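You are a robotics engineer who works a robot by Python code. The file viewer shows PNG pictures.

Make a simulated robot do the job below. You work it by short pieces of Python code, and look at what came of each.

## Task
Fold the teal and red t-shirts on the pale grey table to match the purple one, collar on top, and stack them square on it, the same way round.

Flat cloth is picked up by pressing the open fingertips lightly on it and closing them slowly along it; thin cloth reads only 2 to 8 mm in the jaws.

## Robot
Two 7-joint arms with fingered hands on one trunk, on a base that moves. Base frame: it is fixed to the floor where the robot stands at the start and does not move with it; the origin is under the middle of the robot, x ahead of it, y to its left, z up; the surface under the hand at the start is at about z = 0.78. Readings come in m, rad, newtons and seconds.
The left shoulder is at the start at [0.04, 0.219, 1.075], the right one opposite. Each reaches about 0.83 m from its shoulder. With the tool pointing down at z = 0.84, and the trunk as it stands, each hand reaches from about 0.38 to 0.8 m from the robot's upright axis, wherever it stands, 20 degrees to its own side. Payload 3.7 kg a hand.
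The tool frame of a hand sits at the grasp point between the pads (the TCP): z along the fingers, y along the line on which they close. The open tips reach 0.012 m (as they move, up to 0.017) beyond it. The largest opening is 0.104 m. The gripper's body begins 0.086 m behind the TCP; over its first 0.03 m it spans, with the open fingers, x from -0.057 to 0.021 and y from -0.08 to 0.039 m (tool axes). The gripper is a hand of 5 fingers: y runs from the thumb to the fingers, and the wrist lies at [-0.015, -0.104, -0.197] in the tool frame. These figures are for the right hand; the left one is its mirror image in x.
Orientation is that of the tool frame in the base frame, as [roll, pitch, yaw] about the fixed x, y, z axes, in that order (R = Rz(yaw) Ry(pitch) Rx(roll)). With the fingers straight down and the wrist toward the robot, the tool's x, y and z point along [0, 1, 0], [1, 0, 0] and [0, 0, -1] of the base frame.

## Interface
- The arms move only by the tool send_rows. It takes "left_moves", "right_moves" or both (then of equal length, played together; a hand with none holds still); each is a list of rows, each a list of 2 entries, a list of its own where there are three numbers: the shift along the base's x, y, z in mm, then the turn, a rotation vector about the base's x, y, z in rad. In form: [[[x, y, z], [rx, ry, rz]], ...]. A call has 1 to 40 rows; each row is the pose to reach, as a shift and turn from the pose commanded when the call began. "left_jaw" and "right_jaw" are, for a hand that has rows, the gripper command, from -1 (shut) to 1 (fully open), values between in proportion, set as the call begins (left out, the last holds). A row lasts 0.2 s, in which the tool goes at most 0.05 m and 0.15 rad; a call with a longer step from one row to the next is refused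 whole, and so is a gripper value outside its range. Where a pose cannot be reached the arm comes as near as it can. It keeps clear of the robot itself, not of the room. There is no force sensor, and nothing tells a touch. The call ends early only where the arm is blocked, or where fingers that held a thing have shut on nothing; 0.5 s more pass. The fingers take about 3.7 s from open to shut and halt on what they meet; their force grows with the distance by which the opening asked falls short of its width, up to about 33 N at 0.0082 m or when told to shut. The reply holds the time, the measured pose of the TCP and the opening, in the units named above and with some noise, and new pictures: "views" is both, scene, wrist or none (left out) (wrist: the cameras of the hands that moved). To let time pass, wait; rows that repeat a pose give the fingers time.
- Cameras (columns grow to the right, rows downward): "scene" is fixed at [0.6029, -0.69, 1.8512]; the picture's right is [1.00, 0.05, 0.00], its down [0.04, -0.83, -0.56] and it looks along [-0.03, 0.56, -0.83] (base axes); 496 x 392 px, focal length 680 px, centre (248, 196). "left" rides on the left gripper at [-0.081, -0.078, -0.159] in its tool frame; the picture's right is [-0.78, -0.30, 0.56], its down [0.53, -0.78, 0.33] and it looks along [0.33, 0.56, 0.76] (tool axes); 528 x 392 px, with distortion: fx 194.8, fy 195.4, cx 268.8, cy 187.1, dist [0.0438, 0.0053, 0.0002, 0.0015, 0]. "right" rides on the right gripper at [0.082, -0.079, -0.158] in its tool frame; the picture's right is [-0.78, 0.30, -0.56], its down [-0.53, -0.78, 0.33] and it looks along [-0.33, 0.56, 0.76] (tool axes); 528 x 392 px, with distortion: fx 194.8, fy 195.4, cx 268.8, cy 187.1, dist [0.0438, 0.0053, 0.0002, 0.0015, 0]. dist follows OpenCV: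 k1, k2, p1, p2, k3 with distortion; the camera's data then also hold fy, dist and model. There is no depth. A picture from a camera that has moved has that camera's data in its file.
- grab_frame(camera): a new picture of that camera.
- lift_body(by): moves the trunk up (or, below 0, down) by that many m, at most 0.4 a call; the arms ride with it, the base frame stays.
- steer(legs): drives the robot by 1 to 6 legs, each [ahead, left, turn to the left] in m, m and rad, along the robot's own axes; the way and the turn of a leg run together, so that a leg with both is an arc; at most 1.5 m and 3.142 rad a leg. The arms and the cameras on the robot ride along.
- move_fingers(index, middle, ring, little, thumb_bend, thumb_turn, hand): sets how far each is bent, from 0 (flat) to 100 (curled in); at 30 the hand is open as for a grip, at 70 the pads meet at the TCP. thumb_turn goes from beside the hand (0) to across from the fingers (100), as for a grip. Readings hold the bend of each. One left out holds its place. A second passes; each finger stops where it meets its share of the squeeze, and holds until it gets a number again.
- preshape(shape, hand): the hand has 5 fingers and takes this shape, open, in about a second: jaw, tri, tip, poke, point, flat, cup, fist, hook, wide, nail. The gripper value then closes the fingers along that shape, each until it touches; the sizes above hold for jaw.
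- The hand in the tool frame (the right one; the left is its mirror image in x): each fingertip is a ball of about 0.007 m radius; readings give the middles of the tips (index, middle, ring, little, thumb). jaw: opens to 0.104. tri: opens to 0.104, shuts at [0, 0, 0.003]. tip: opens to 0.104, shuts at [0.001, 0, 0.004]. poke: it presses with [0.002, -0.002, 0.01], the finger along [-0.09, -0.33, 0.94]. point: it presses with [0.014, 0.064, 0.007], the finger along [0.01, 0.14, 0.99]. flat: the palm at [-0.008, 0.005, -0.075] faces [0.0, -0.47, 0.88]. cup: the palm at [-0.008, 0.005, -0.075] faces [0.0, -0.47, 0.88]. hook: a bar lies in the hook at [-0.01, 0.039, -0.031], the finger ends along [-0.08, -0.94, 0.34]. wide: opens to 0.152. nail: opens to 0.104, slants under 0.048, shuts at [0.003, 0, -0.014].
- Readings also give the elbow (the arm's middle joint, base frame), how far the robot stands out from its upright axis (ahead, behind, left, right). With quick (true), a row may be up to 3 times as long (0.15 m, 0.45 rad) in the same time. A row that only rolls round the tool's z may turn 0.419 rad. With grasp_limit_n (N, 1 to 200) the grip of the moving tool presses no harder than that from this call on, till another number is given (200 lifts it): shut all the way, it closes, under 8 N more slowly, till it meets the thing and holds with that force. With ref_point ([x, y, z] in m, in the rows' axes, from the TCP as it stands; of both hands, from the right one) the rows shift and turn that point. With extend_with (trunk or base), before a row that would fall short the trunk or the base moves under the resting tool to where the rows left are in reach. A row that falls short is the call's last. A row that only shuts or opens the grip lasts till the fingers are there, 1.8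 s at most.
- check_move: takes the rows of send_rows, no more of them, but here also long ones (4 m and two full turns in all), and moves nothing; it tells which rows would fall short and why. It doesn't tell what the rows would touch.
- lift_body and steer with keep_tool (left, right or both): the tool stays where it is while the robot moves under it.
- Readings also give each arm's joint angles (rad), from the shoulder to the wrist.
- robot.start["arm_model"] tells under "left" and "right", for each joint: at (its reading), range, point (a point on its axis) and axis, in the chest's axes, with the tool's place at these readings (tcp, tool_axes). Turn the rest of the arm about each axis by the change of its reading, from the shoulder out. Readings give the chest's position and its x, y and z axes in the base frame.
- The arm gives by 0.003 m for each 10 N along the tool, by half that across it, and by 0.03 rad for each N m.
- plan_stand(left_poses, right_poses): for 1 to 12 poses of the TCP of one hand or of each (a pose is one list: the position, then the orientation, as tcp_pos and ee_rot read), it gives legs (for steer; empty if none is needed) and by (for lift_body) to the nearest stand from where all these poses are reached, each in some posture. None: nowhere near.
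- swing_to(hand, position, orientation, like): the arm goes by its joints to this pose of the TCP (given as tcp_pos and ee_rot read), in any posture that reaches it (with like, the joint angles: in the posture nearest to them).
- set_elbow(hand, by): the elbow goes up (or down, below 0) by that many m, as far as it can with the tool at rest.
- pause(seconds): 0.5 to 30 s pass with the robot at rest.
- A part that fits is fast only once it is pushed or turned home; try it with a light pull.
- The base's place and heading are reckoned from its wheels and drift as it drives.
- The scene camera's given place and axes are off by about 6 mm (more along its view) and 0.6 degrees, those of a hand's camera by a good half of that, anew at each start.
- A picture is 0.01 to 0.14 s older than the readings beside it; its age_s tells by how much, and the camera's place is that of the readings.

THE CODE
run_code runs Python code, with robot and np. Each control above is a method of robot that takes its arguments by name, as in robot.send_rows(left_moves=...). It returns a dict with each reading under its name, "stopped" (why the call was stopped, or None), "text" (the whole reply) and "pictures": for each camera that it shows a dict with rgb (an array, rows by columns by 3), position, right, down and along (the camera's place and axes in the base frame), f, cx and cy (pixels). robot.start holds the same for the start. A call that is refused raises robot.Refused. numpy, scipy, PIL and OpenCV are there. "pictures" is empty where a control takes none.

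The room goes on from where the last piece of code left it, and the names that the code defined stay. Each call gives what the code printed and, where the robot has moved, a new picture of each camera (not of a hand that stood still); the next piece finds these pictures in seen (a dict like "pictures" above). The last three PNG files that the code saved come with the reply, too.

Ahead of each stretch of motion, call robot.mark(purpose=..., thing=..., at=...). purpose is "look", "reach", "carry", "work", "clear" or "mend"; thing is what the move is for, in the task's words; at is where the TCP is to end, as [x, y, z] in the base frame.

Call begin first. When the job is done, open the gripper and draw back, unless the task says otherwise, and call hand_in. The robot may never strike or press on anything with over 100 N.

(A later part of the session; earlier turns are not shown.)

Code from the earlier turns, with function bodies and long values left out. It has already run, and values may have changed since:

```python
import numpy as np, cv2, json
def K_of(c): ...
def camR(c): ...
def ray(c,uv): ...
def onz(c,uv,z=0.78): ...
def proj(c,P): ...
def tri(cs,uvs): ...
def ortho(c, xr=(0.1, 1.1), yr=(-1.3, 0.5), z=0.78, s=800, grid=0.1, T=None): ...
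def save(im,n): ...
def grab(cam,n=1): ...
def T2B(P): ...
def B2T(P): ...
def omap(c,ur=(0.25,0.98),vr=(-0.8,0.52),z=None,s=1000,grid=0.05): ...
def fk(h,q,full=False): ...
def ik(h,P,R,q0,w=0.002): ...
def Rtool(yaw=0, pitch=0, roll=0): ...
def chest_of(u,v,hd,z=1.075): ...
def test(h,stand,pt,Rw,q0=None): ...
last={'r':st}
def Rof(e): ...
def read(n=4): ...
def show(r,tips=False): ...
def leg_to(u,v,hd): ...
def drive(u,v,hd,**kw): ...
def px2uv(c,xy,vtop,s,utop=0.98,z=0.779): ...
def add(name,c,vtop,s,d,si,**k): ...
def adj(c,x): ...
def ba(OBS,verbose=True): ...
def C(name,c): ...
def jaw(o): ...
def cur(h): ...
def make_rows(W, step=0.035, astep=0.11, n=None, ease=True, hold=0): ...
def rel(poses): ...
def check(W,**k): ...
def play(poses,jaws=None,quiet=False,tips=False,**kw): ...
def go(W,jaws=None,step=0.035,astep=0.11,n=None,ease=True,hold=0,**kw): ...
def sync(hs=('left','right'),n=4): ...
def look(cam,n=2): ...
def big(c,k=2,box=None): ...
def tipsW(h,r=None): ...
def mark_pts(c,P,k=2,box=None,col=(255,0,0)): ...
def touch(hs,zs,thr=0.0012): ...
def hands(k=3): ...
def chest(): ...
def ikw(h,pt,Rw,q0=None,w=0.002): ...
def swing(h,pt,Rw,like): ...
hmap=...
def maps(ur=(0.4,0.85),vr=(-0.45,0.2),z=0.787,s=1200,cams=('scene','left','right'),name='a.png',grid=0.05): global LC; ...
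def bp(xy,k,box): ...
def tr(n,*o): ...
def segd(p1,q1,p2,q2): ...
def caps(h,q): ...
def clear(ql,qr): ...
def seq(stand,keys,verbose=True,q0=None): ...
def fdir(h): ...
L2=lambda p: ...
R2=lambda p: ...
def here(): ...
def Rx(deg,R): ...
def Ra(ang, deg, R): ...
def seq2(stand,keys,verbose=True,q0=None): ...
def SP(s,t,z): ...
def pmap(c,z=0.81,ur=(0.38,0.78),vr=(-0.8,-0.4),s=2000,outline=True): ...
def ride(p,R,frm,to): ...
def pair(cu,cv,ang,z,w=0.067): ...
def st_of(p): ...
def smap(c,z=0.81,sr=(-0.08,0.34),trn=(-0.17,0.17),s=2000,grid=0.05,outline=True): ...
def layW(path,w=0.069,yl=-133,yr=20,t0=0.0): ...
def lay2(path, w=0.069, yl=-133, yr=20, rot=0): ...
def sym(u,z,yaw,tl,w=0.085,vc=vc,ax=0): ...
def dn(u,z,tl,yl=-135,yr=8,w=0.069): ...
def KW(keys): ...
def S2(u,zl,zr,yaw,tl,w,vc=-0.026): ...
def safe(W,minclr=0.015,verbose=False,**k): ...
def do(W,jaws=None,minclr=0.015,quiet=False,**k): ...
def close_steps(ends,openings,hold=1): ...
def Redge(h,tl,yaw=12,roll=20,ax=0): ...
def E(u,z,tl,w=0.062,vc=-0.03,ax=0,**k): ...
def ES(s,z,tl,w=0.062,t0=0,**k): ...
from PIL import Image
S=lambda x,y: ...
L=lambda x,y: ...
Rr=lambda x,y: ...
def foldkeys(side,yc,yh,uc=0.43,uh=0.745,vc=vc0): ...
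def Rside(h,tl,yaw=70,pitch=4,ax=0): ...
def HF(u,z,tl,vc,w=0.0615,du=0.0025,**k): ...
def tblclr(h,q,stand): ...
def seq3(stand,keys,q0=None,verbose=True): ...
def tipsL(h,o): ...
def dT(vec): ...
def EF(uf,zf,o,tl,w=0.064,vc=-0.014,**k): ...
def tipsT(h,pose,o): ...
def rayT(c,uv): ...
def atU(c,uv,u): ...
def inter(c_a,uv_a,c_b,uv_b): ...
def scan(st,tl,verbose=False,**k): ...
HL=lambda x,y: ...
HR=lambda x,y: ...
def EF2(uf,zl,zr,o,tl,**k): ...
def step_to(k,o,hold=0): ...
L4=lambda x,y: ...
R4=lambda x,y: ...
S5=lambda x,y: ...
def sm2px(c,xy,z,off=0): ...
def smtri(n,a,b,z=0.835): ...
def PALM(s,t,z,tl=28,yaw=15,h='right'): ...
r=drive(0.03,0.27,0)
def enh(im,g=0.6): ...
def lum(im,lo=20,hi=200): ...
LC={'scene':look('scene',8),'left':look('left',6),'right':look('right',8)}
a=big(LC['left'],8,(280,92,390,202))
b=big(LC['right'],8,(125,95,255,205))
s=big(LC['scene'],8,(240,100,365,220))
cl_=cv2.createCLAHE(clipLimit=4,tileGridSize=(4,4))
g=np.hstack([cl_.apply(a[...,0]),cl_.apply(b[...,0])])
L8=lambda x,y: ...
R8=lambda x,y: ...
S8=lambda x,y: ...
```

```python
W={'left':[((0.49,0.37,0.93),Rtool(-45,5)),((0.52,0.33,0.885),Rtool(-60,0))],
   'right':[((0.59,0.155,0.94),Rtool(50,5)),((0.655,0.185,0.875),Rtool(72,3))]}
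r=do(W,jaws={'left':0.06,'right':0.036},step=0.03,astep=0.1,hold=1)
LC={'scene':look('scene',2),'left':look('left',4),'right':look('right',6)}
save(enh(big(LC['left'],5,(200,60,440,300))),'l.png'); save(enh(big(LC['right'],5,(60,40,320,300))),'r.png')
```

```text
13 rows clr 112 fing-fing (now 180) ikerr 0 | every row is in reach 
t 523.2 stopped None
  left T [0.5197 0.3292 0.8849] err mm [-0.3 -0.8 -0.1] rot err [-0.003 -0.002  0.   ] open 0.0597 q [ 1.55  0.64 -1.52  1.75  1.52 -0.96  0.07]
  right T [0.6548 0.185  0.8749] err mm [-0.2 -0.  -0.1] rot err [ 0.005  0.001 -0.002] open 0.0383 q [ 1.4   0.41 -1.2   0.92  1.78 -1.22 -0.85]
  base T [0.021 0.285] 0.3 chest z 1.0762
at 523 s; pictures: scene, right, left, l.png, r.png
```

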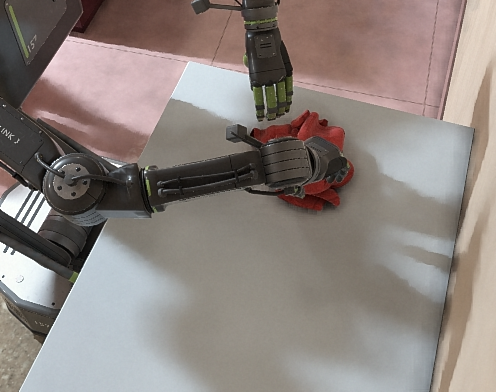

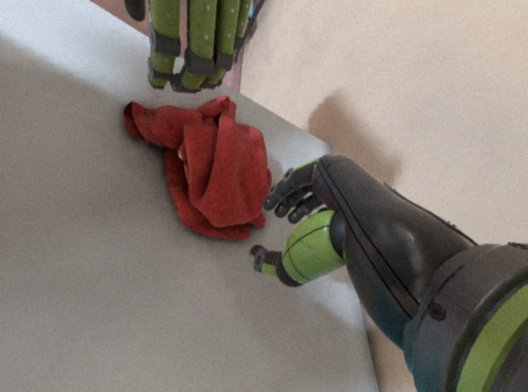

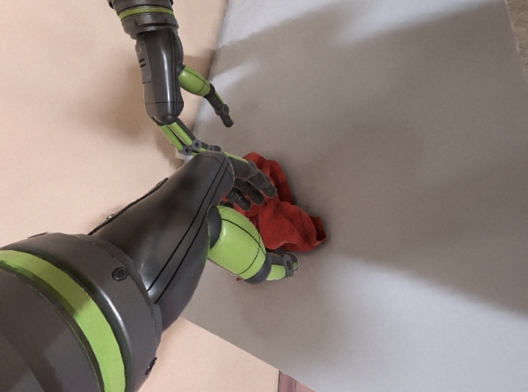

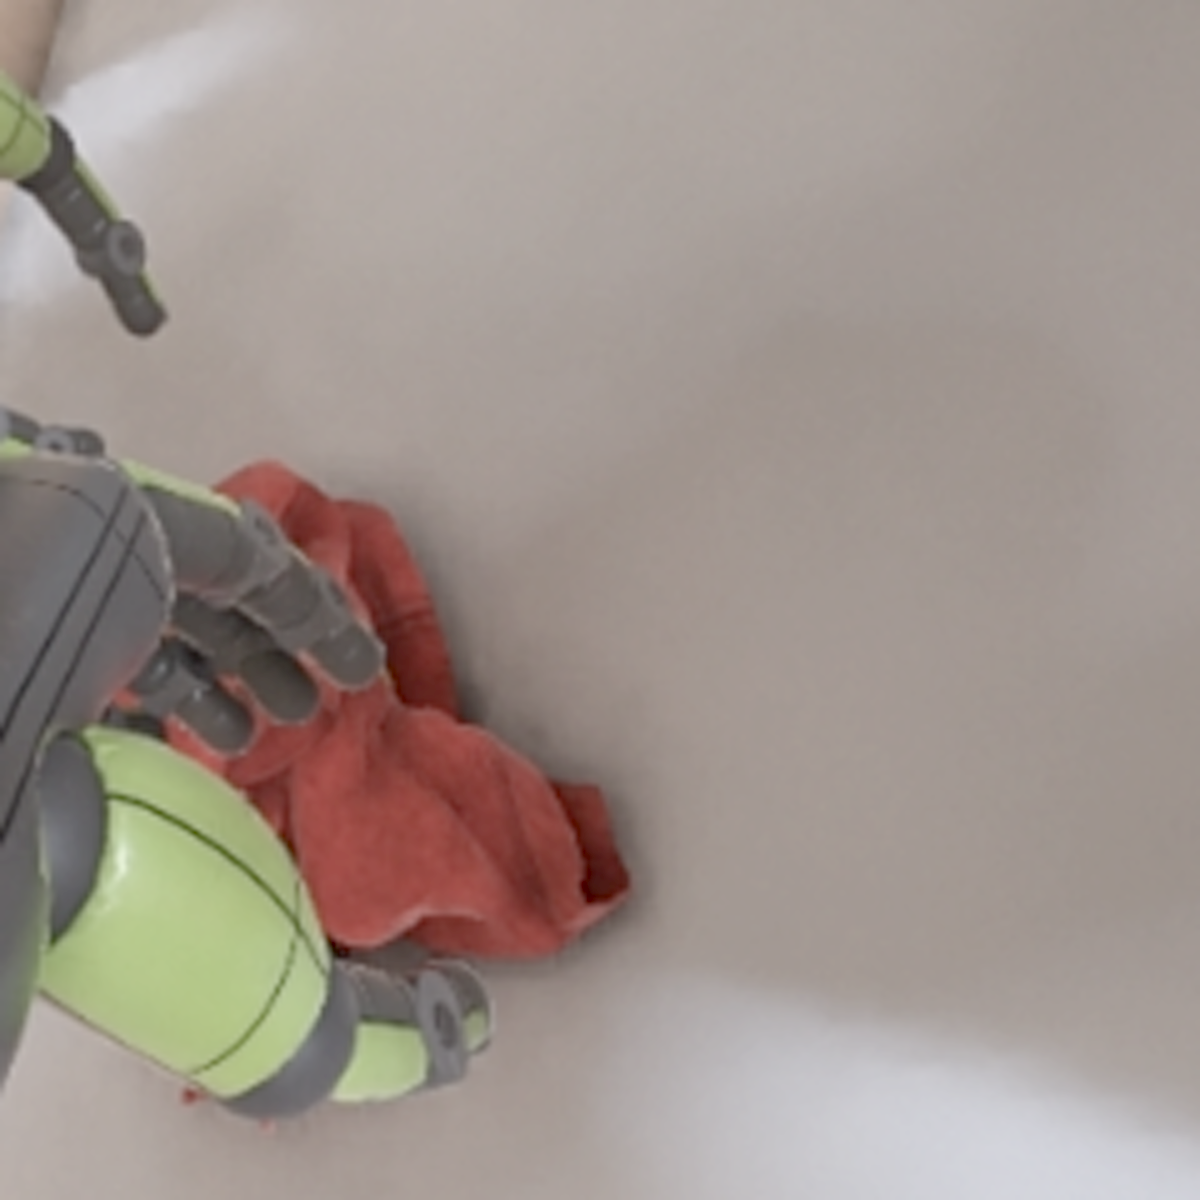

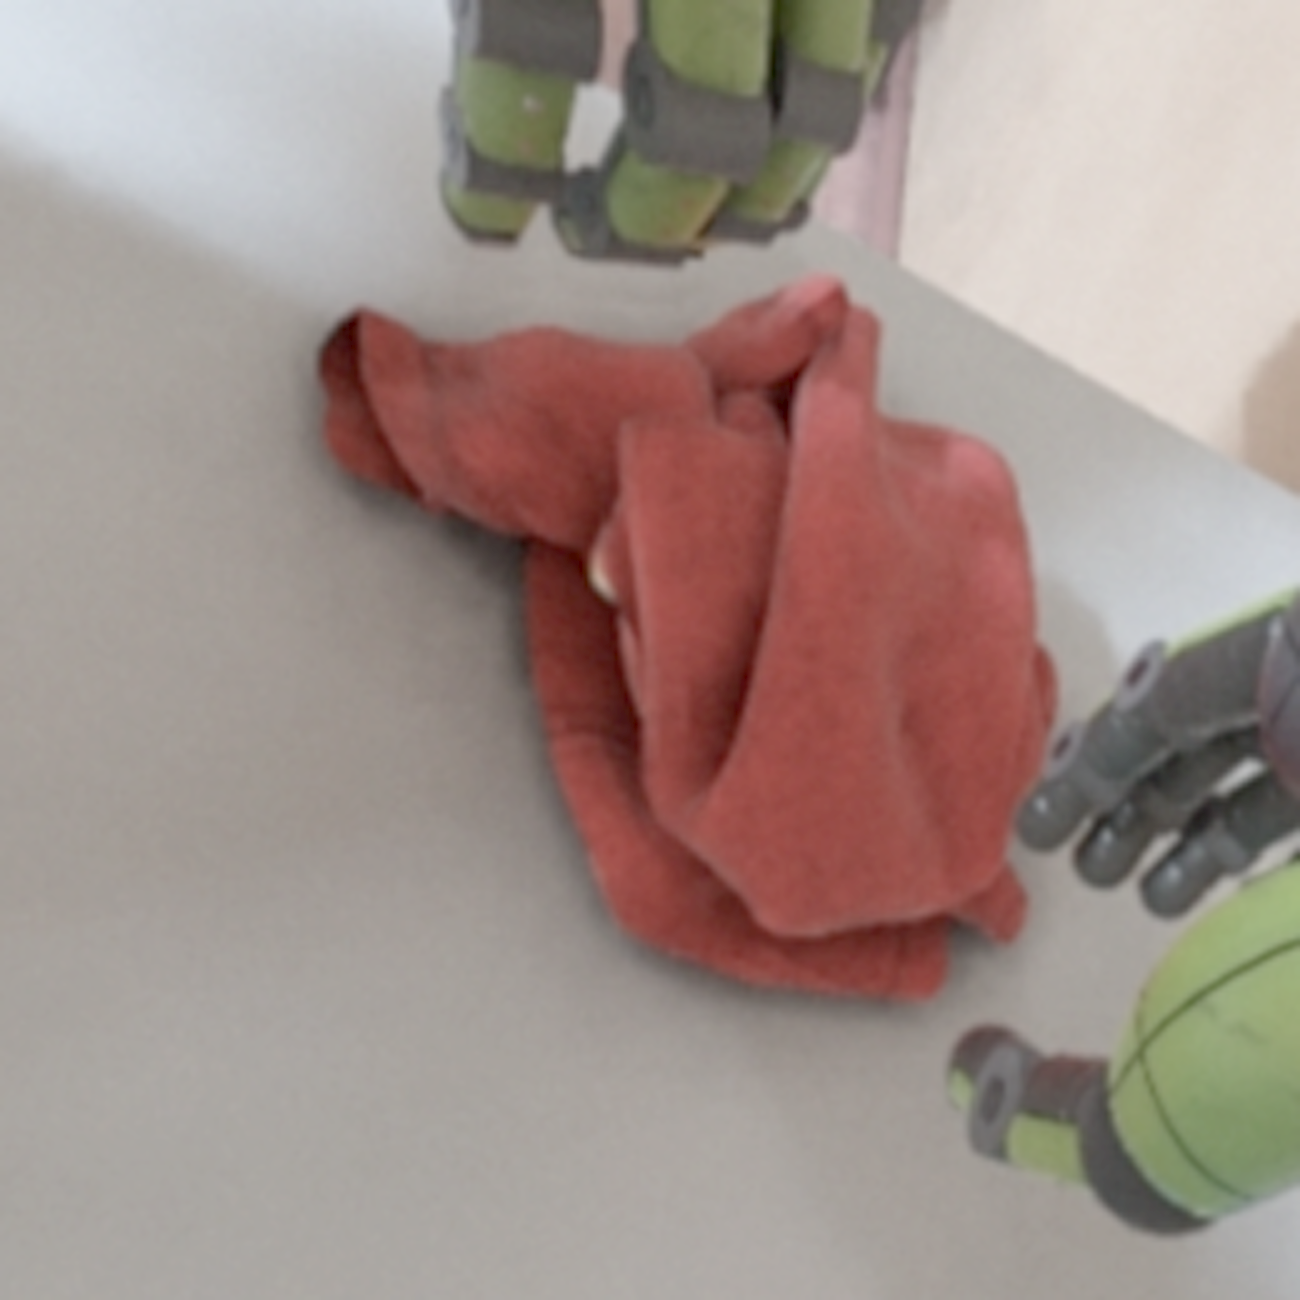

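```python
R5=lambda x,y:(LC['right'],bp((x,y),5,(60,40))); L5=lambda x,y:(LC['left'],bp((x,y),5,(200,60)))
Sc=look('scene',1)
S0={'rgb':None,**{k:v for k,v in Sc.items() if k!='rgb'}}
S8=lambda x,y:(S0,bp((x,y),8,(240,100)))
tr('top layer corner',R5(785,935),S8(410,738)); tr('top layer near corner',R5(660,815),S8(315,635)); tr('top layer far',R5(960,905),S8(680,730))
tr('B cuff top',R5(937,993),S8(650,875)); tr('B bend',R5(630,928),S8(305,778)); tr('bit',R5(1012,940),S8(780,848)); tr('B seam',R5(553,735),S8(245,603),L5(432,610))
tr('collar lower tip',R5(335,465),L5(600,785),S8(80,372)); tr('collar upper end',R5(430,510),L5(552,780)); tr('collar fold',R5(360,310),L5(575,938))
cl_=cv2.createCLAHE(clipLimit=3,tileGridSize=(3,3))
a=big(LC['left'],12,(250,190,335,262)); b=big(LC['right'],12,(115,90,200,162))
g=np.hstack([cl_.apply(a[...,0]),cl_.apply(b[...,0])]); save(np.dstack([g,g,g]),'b.png')
```

```text
top layer corner [0.625 0.193 0.815] [4.6 4.6]
top layer near corner [0.595 0.218 0.809] [3.9 3.9]
top layer far [0.68  0.217 0.804] [0.1 0.1]
B cuff top [0.684 0.195 0.782] [3.9 3.9]
B bend [0.599 0.201 0.775] [4.5 4.5]
bit [0.711 0.215 0.779] [4.6 4.6]
B seam [0.572 0.243 0.781] [4.1 5.7 1.8]
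collar lower tip [0.512 0.301 0.778] [3.7 2.  5.6]
collar upper end [0.532 0.301 0.776] [2.6 2.6]
collar fold [0.51  0.343 0.793] [2.9 2.9]
at 523 s; pictures: none, as the robot has not moved
```

```python
save(np.dstack([g,g,g]),'b2.png'); save(enh(np.hstack([a,b])),'c2.png')
```

```text
at 523 s; pictures: none, as the robot has not moved
```

```python
def save(im,n):
    if max(im.shape[:2])>1990: f=1990/max(im.shape[:2]); im=cv2.resize(im,None,fx=f,fy=f,interpolation=cv2.INTER_AREA)
    Image.fromarray(im).save(n)
save(np.dstack([g,g,g]),'b2.png'); save(enh(np.hstack([a,b])),'c2.png')
```

```text
at 523 s; pictures: b2.png, c2.png
```

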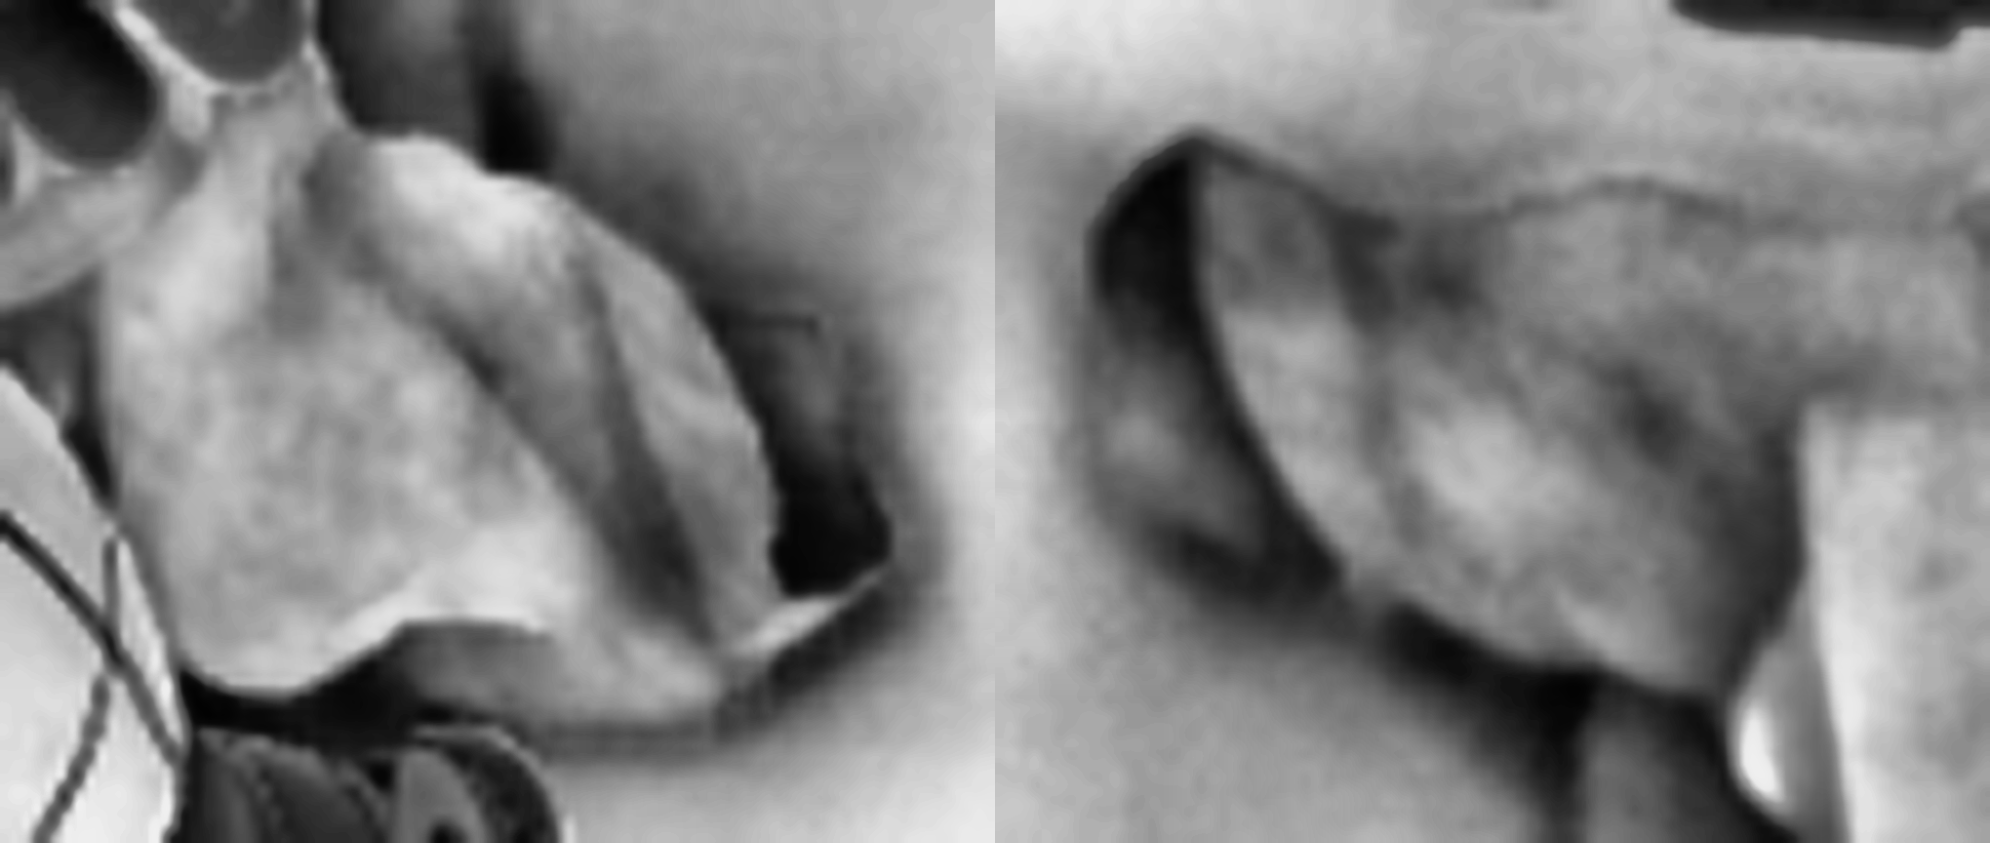

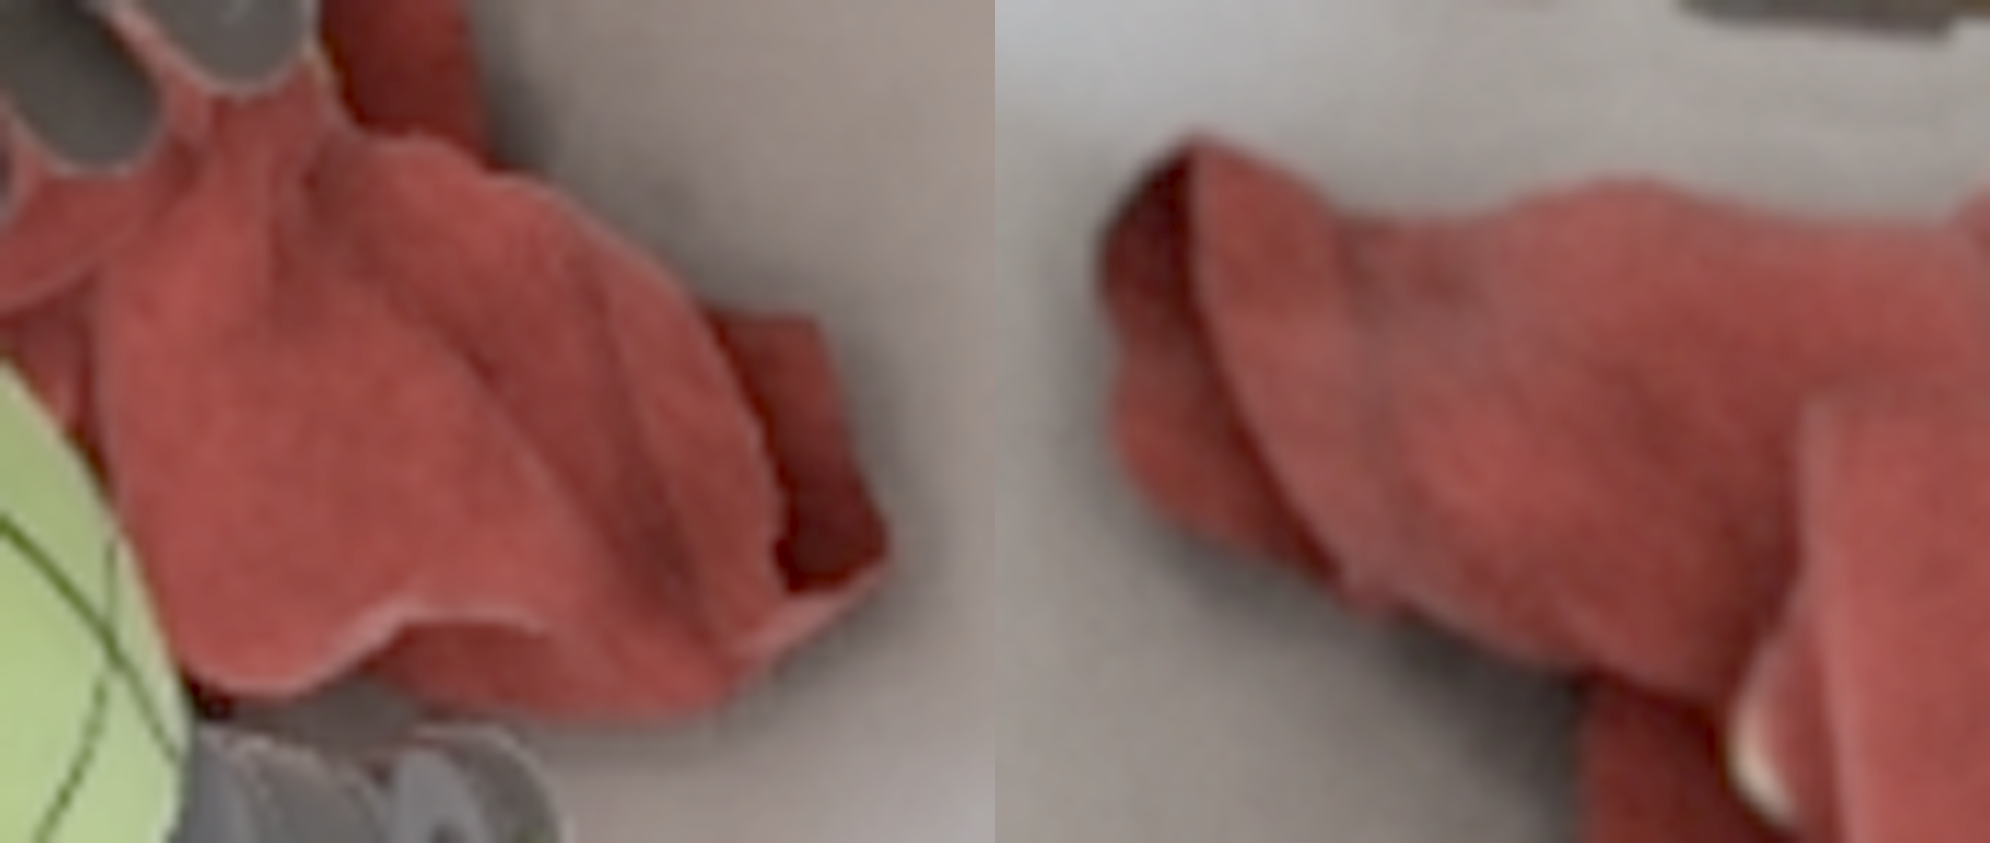

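```python
robot.mark(purpose='reach',thing='red t-shirt: sleeve',at=T2B([0.652,0.19,0.789]).tolist())
RR=Rtool(78,3)
W={'right':[((0.652,0.16,0.835),RR),((0.652,0.158,0.798),RR),((0.652,0.19,0.7965),RR)],
   'left':[((0.50,0.37,0.905),Rtool(-52,3)),((0.48,0.41,0.925),Rtool(-45,6)),((0.47,0.43,0.935),Rtool(-42,8))]}
r=do(W,jaws={'left':0.036},step=0.018,hold=1)
hmap(0.785)
```

```text
11 rows clr 121 fing-fing (now 112) ikerr 0 | every row is in reach 
t 525.9 stopped None
  left T [0.47   0.4302 0.9349] err mm [-0.   0.2 -0.1] rot err [-0.002 -0.001 -0.005] open 0.0337 q [ 1.62  1.08 -1.48  2.17  1.36 -0.93  0.43]
  right T [0.6513 0.1901 0.7972] err mm [-0.7  0.1  0.7] rot err [ 0.002  0.006 -0.003] open 0.0383 q [ 1.28  0.34 -1.18  0.76  1.78 -1.21 -1.09]
  base T [0.021 0.285] 0.3 chest z 1.0753
at 526 s; pictures: scene, right, left, hmap.png
```

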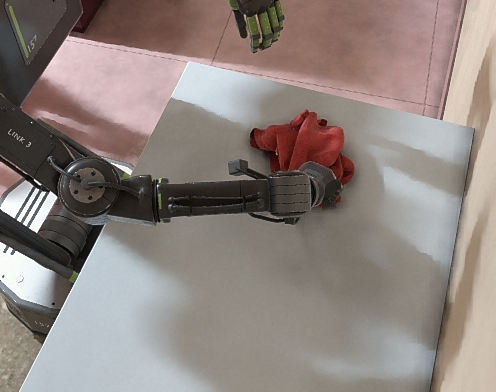

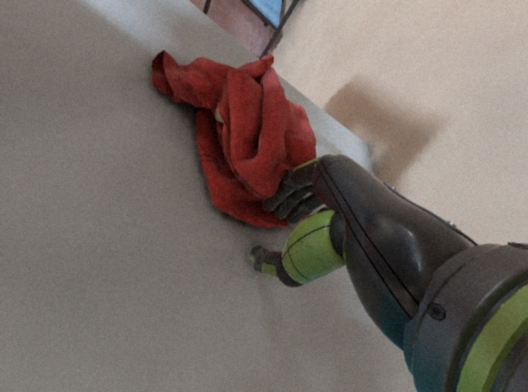

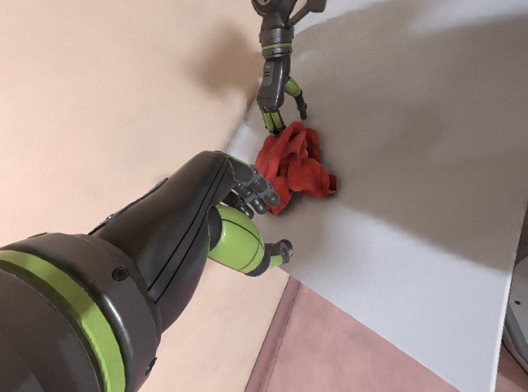

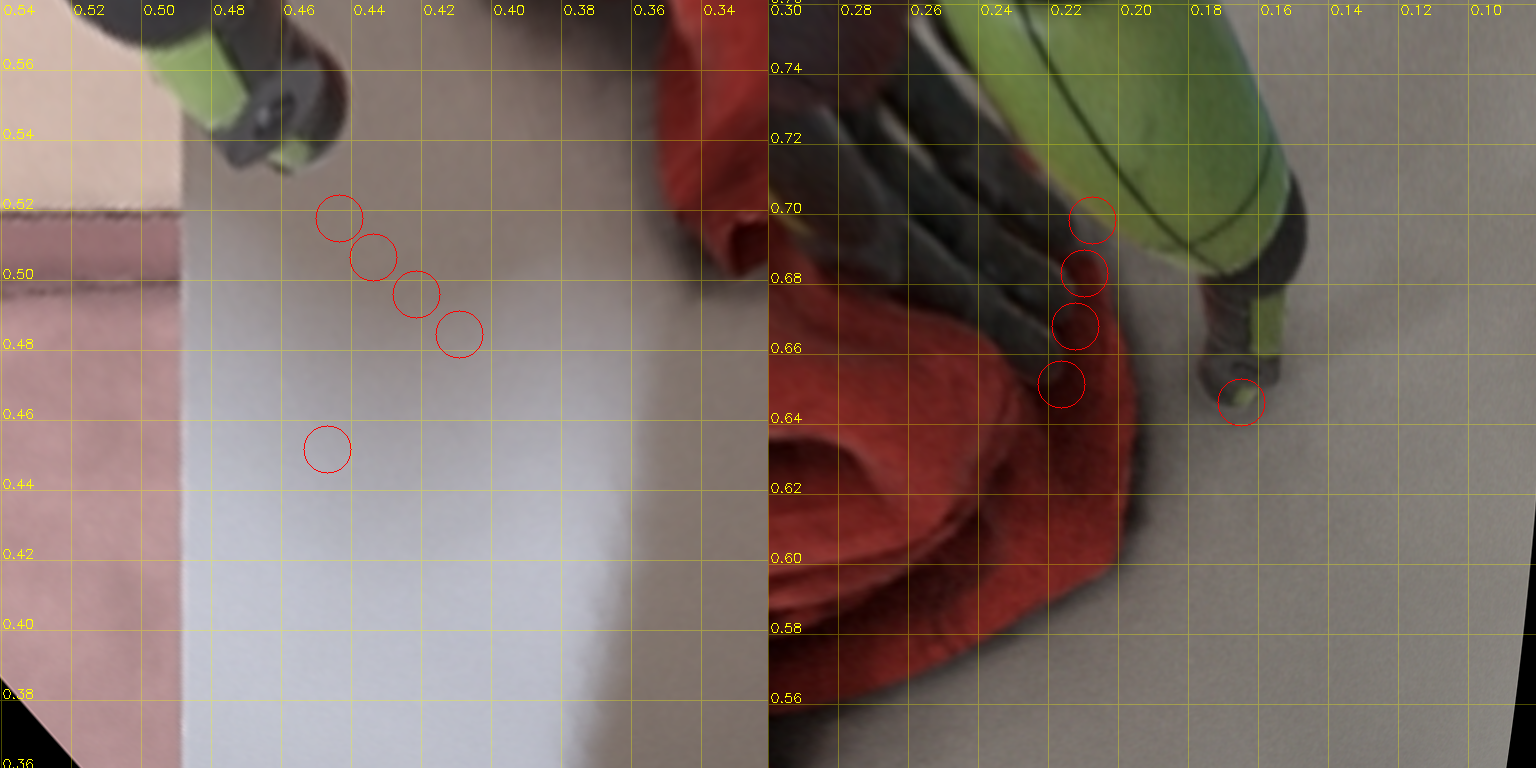

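```python
r=do({'right':[((0.654,0.197,0.795),RR),((0.654,0.198,0.7888),RR)]},n=2,hold=1)
r=close_steps({'right':((0.654,0.205,0.7892),RR)},[0.018,0.0])
r=do({'right':[((0.652,0.19,0.805),RR),((0.645,0.165,0.835),Rtool(72,3))]},step=0.02,hold=1)
hands()
```

```text
3 rows clr 237 fing-fing (now 240) ikerr 0 | every row is in reach 
t 527.0 stopped None
  left T [0.4695 0.4306 0.9351] err mm [-0.5  0.6  0.1] rot err [-0.001 -0.001 -0.005] open 0.0337 q [ 1.62  1.08 -1.48  2.16  1.37 -0.93  0.43]
  right T [0.6534 0.198  0.7918] err mm [-0.6 -0.   3. ] rot err [ 0.002  0.004 -0.003] open 0.0347 q [ 1.28  0.3  -1.17  0.72  1.78 -1.2  -1.11]
  base T [0.021 0.285] 0.3 chest z 1.0756
0 527.6 {'right': (0.0191, np.float64(3.0))} None
1 528.6 {'right': (0.0, np.float64(2.7))} None
5 rows clr 236 fing-fing (now 232) ikerr 0 | every row is in reach 
t 530.2 stopped None
  left T [0.4696 0.4303 0.9348] err mm [-0.4  0.3 -0.2] rot err [-0.001  0.001 -0.005] open 0.0337 q [ 1.62  1.08 -1.48  2.17  1.36 -0.93  0.43]
  right T [0.6438 0.1654 0.8357] err mm [-1.2  0.4  0.7] rot err [-0.    -0.002 -0.002] open 0.0 q [ 1.32  0.48 -1.2   0.98  1.77 -1.17 -0.89]
  base T [0.021 0.285] 0.4 chest z 1.0765
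at 531 s; pictures: scene, right, hands.png
```

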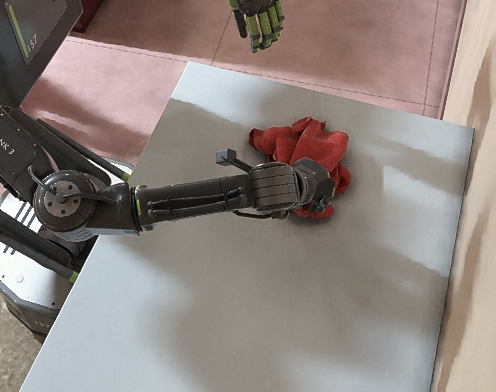

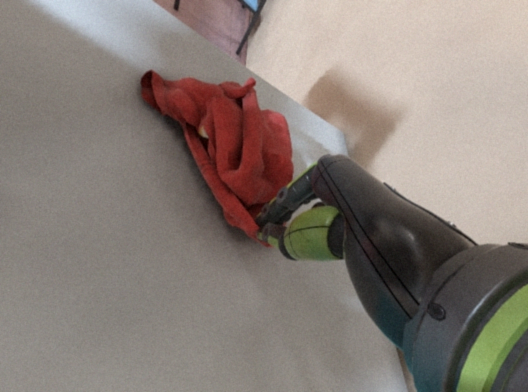

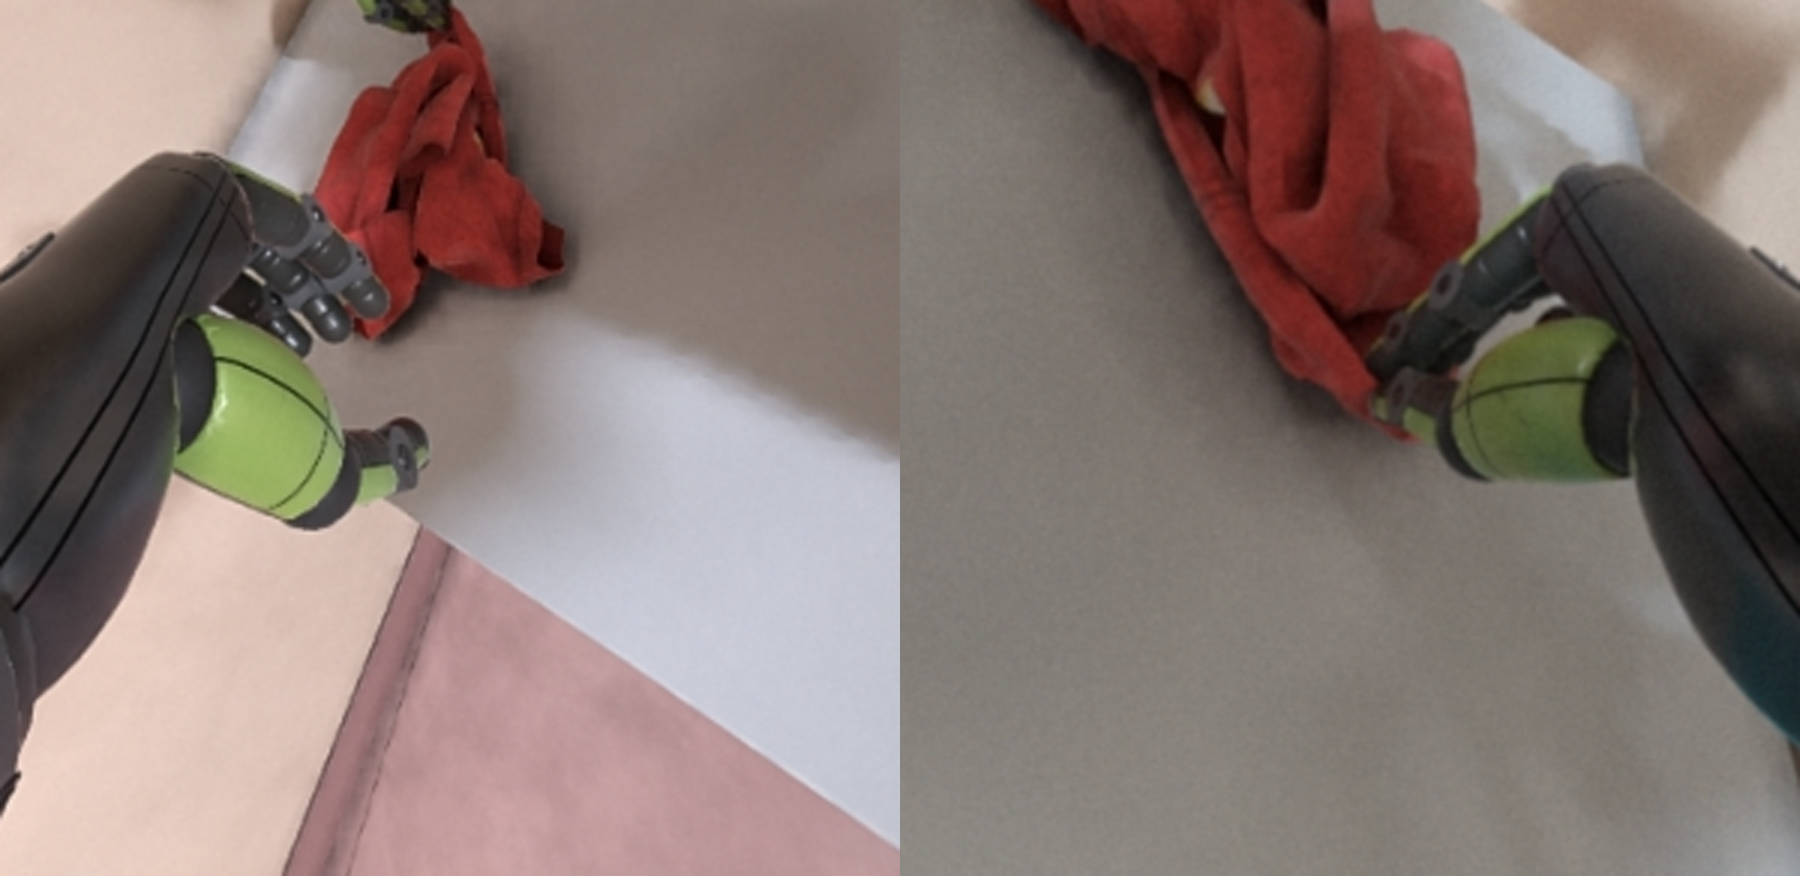

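```python
robot.mark(purpose='work',thing='red t-shirt: lift it by the sleeve to open it',at=T2B([0.60,0.08,1.34]).tolist())
Lw=((0.46,0.44,0.99),Rtool(-50,25))
ks=[[((0.47,0.43,0.94),Rtool(-43,10)),((0.63,0.10,0.94),Rtool(58,12))],[((0.465,0.435,0.965),Rtool(-46,17)),((0.61,0.07,1.13),Rtool(40,35))],[Lw,((0.60,0.07,1.34),Rtool(28,60))]]
print(seq3(here(),ks)[0])
r=do(KW(ks),step=0.035,astep=0.1,hold=3)
LC={'scene':look('scene',2),'left':look('left',3),'right':look('right',3)}
save(enh(np.hstack([big(LC['left'],2),big(LC['scene'],2)]),0.8),'a.png')
```

```text
[0.47 0.43 0.94] e [0, 0] clr 307 fing-fing tbl (0.204, 'rpalm') ql [ 1.6  1.1 -1.5  2.1  1.4 -0.9  0.4] qr [ 1.4  0.8 -1.1  1.3  1.8 -1.1 -0.6]
[0.465 0.435 0.965] e [0, 0] clr 338 up-up tbl (0.227, 'lpalm') ql [ 1.6  1.2 -1.4  2.2  1.4 -0.8  0.3] qr [ 1.5  1.  -0.9  1.6  1.7 -0.9 -0.1]
[0.46 0.44 0.99] e [0, 0] clr 338 up-up tbl (0.246, 'lpalm') ql [ 1.6  1.3 -1.4  2.2  1.6 -0.6  0.1] qr [ 1.7  0.9 -0.8  1.6  1.3 -0.8  0.3]
(0, 0.307, 0.204)
22 rows clr 255 fing-fing (now 249) ikerr 0 | every row is in reach 
t 536.2 stopped None
  left T [0.4602 0.4404 0.9899] err mm [ 0.2  0.4 -0.1] rot err [0.002 0.006 0.001] open 0.0337 q [ 1.57  1.29 -1.38  2.22  1.61 -0.65  0.09]
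  right T [0.5998 0.07   1.3411] err mm [-0.2  0.   1.1] rot err [ 0.    -0.     0.001] open 0.0 q [ 1.78  0.93 -0.9   1.6   1.31 -0.76  0.32]
  base T [0.021 0.285] 0.3 chest z 1.0757
at 537 s; pictures: scene, right, left, a.png
```

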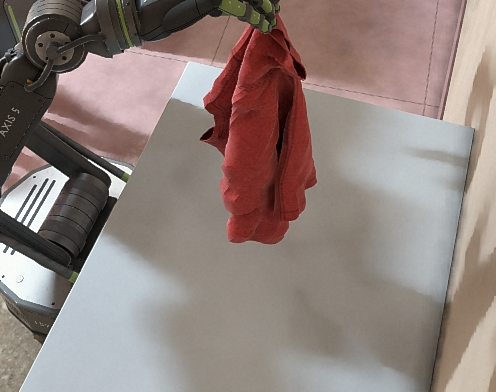

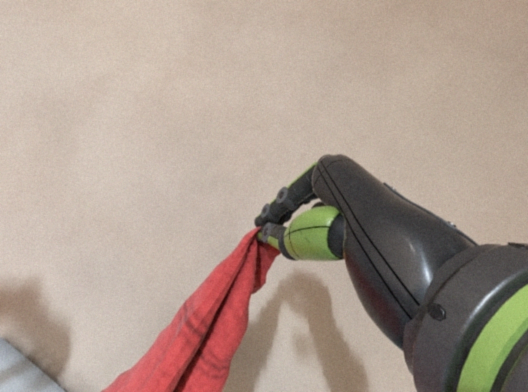

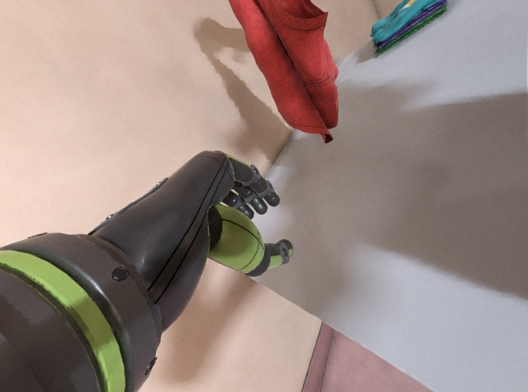

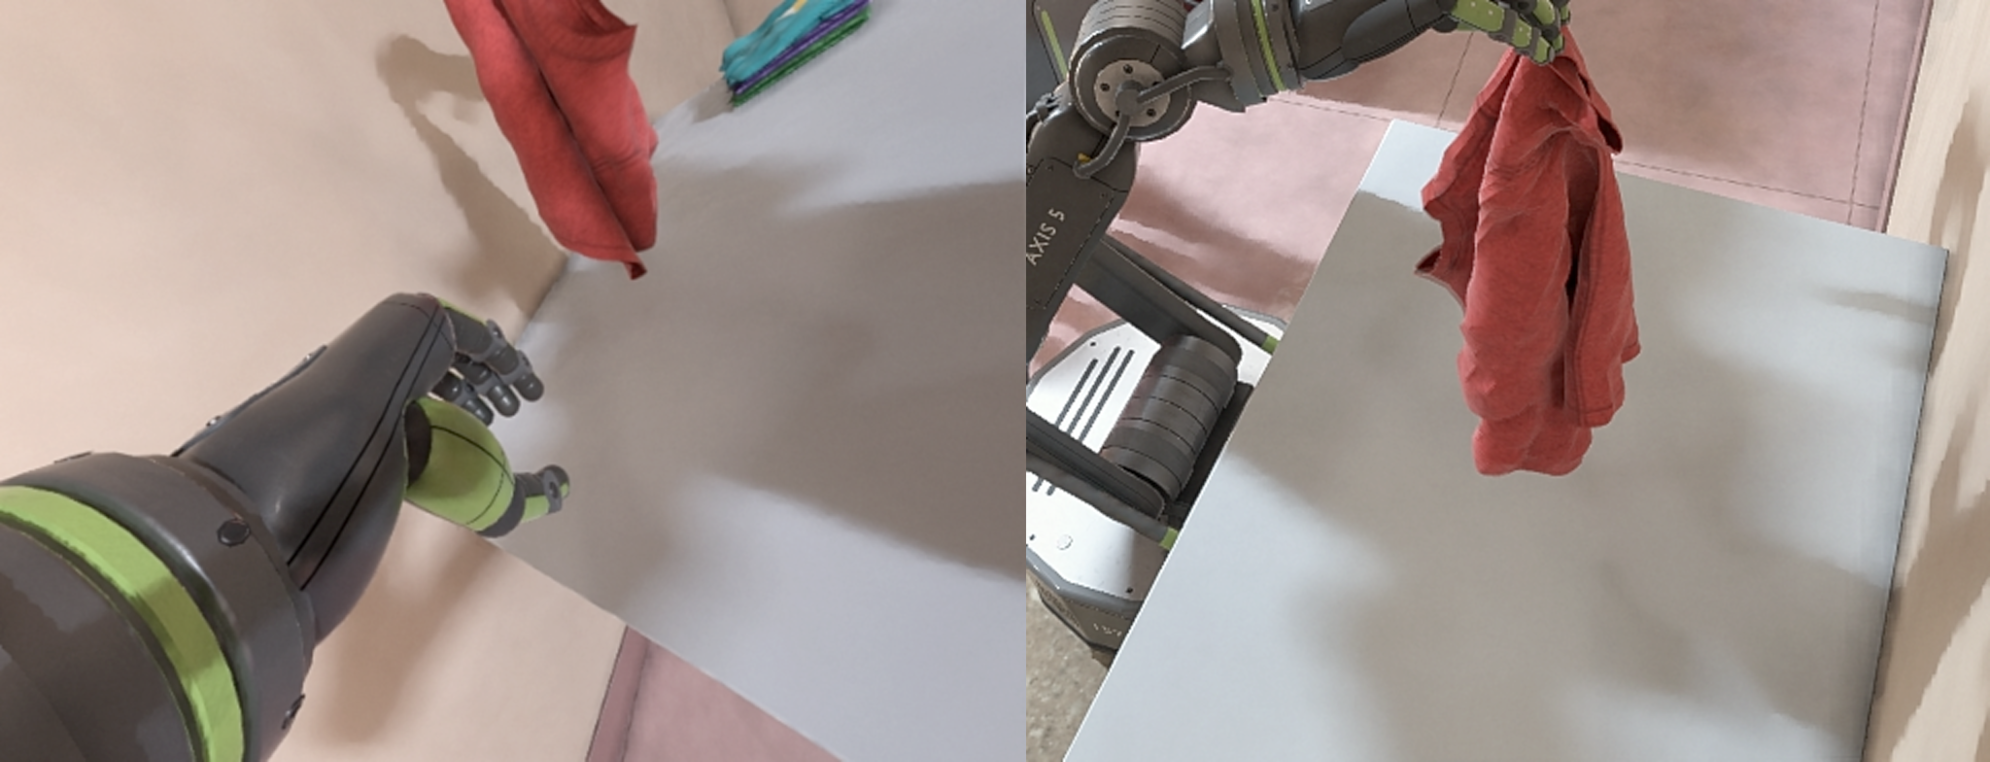

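```python
LC={'scene':look('scene',6),'left':look('left',6)}
a=big(LC['left'],6,(220,0,360,150)); b=big(LC['scene'],4,(190,10,330,250))[:900]
save(enh(np.hstack([a,b]),0.7),'a.png')
cl_=cv2.createCLAHE(clipLimit=3,tileGridSize=(4,4))
g=np.hstack([cl_.apply(a[...,0]),cl_.apply(b[...,0])]); save(np.dstack([g,g,g]),'b.png')
```

```text
at 538 s; pictures: a.png, b.png
```

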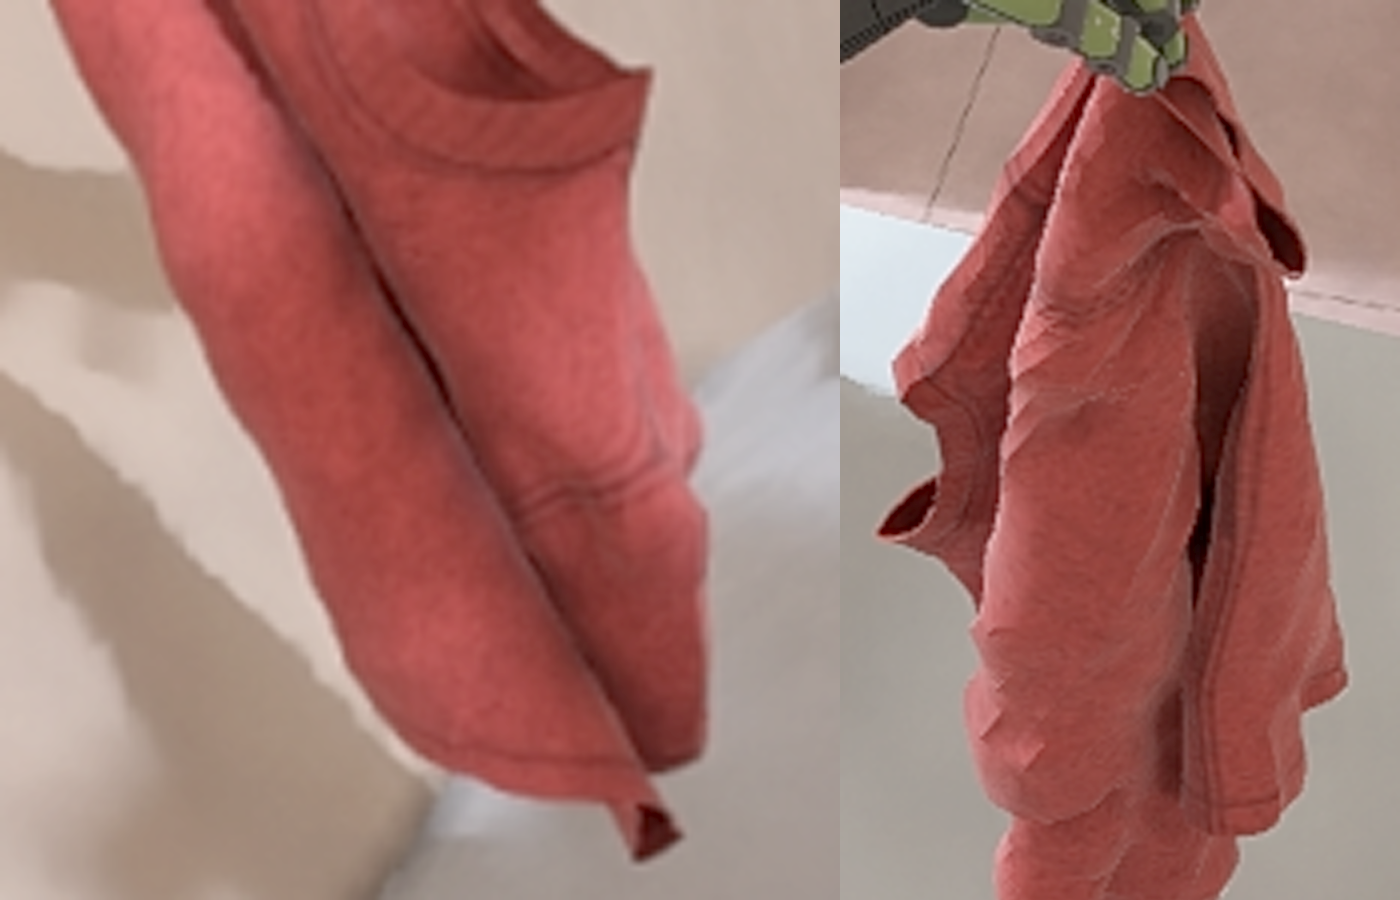

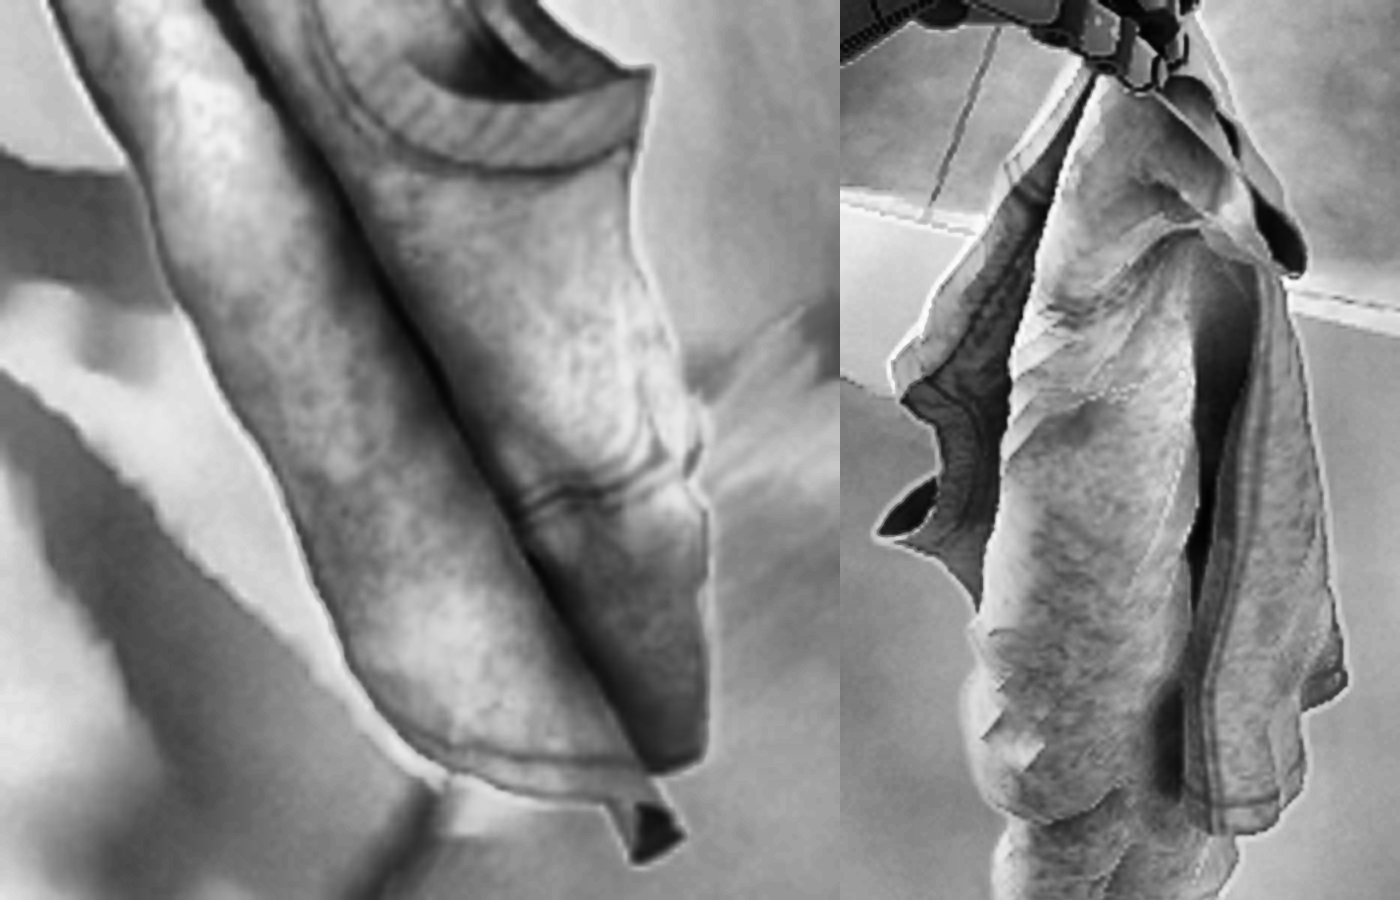

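```python
robot.mark(purpose='carry',thing='red t-shirt: lay its shoulder line out, face down',at=T2B([0.54,0.31,0.805]).tolist())
r=drive(0.035,0.05,0)
def RY(yaw,tl): return Rtool(yaw,tl)
ks=[[((0.47,0.30,0.99),Rtool(-48,22)),((0.595,-0.17,1.27),RY(32,56))],
    [((0.465,0.40,0.985),Rtool(-42,18)),((0.575,-0.02,1.13),RY(50,38))],
    [((0.46,0.49,0.97),Rtool(-36,14)),((0.555,0.16,0.96),RY(72,16))],
    [((0.46,0.54,0.95),Rtool(-30,10)),((0.54,0.31,0.812),RY(92,2))]]
print(seq3(here(),ks)[0])
LC={'scene':look('scene',1)}
```

```text
t 540.8 stopped None
  left T [0.4763 0.1948 0.99  ] err mm [0. 0. 0.] rot err [0. 0. 0.] open 0.0337 q [ 1.57  1.29 -1.38  2.22  1.6  -0.64  0.09]
  right T [ 0.6138 -0.1766  1.3403] err mm [0. 0. 0.] rot err [0. 0. 0.] open 0.0 q [ 1.78  0.94 -0.9   1.61  1.31 -0.76  0.32]
  base T [0.044 0.043] 0.1 chest z 1.0757
[0.47 0.3  0.99] e [0, 0] clr 338 up-up tbl (0.249, 'lpalm') ql [ 1.6  1.5 -1.4  2.1  2.  -0.8 -0.4] qr [ 1.6  1.1 -0.9  1.8  1.4 -0.7  0.3]
[0.465 0.4   0.985] e [0, 0] clr 338 up-up tbl (0.246, 'lpalm') ql [ 1.6  1.6 -1.4  1.9  2.1 -0.9 -0.6] qr [ 1.6  0.8 -1.1  1.8  1.5 -0.8  0.2]
[0.46 0.49 0.97] e [0, 0] clr 284 fing-fing tbl (0.222, 'rpalm') ql [ 1.6  1.7 -1.4  1.7  2.1 -1.  -0.7] qr [ 1.5  0.3 -1.3  1.5  1.5 -0.9 -0.1]
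[0.46 0.54 0.95] e [0, 13] clr 188 fing-fing tbl (0.08, 'rpalm') ql [ 1.5  1.7 -1.4  1.6  2.1 -1.1 -0.7] qr [ 1.4 -0.4 -1.6  0.6  1.9 -0.9 -0.8]
(13, 0.188, 0.08)
at 541 s; pictures: scene, right, left
```

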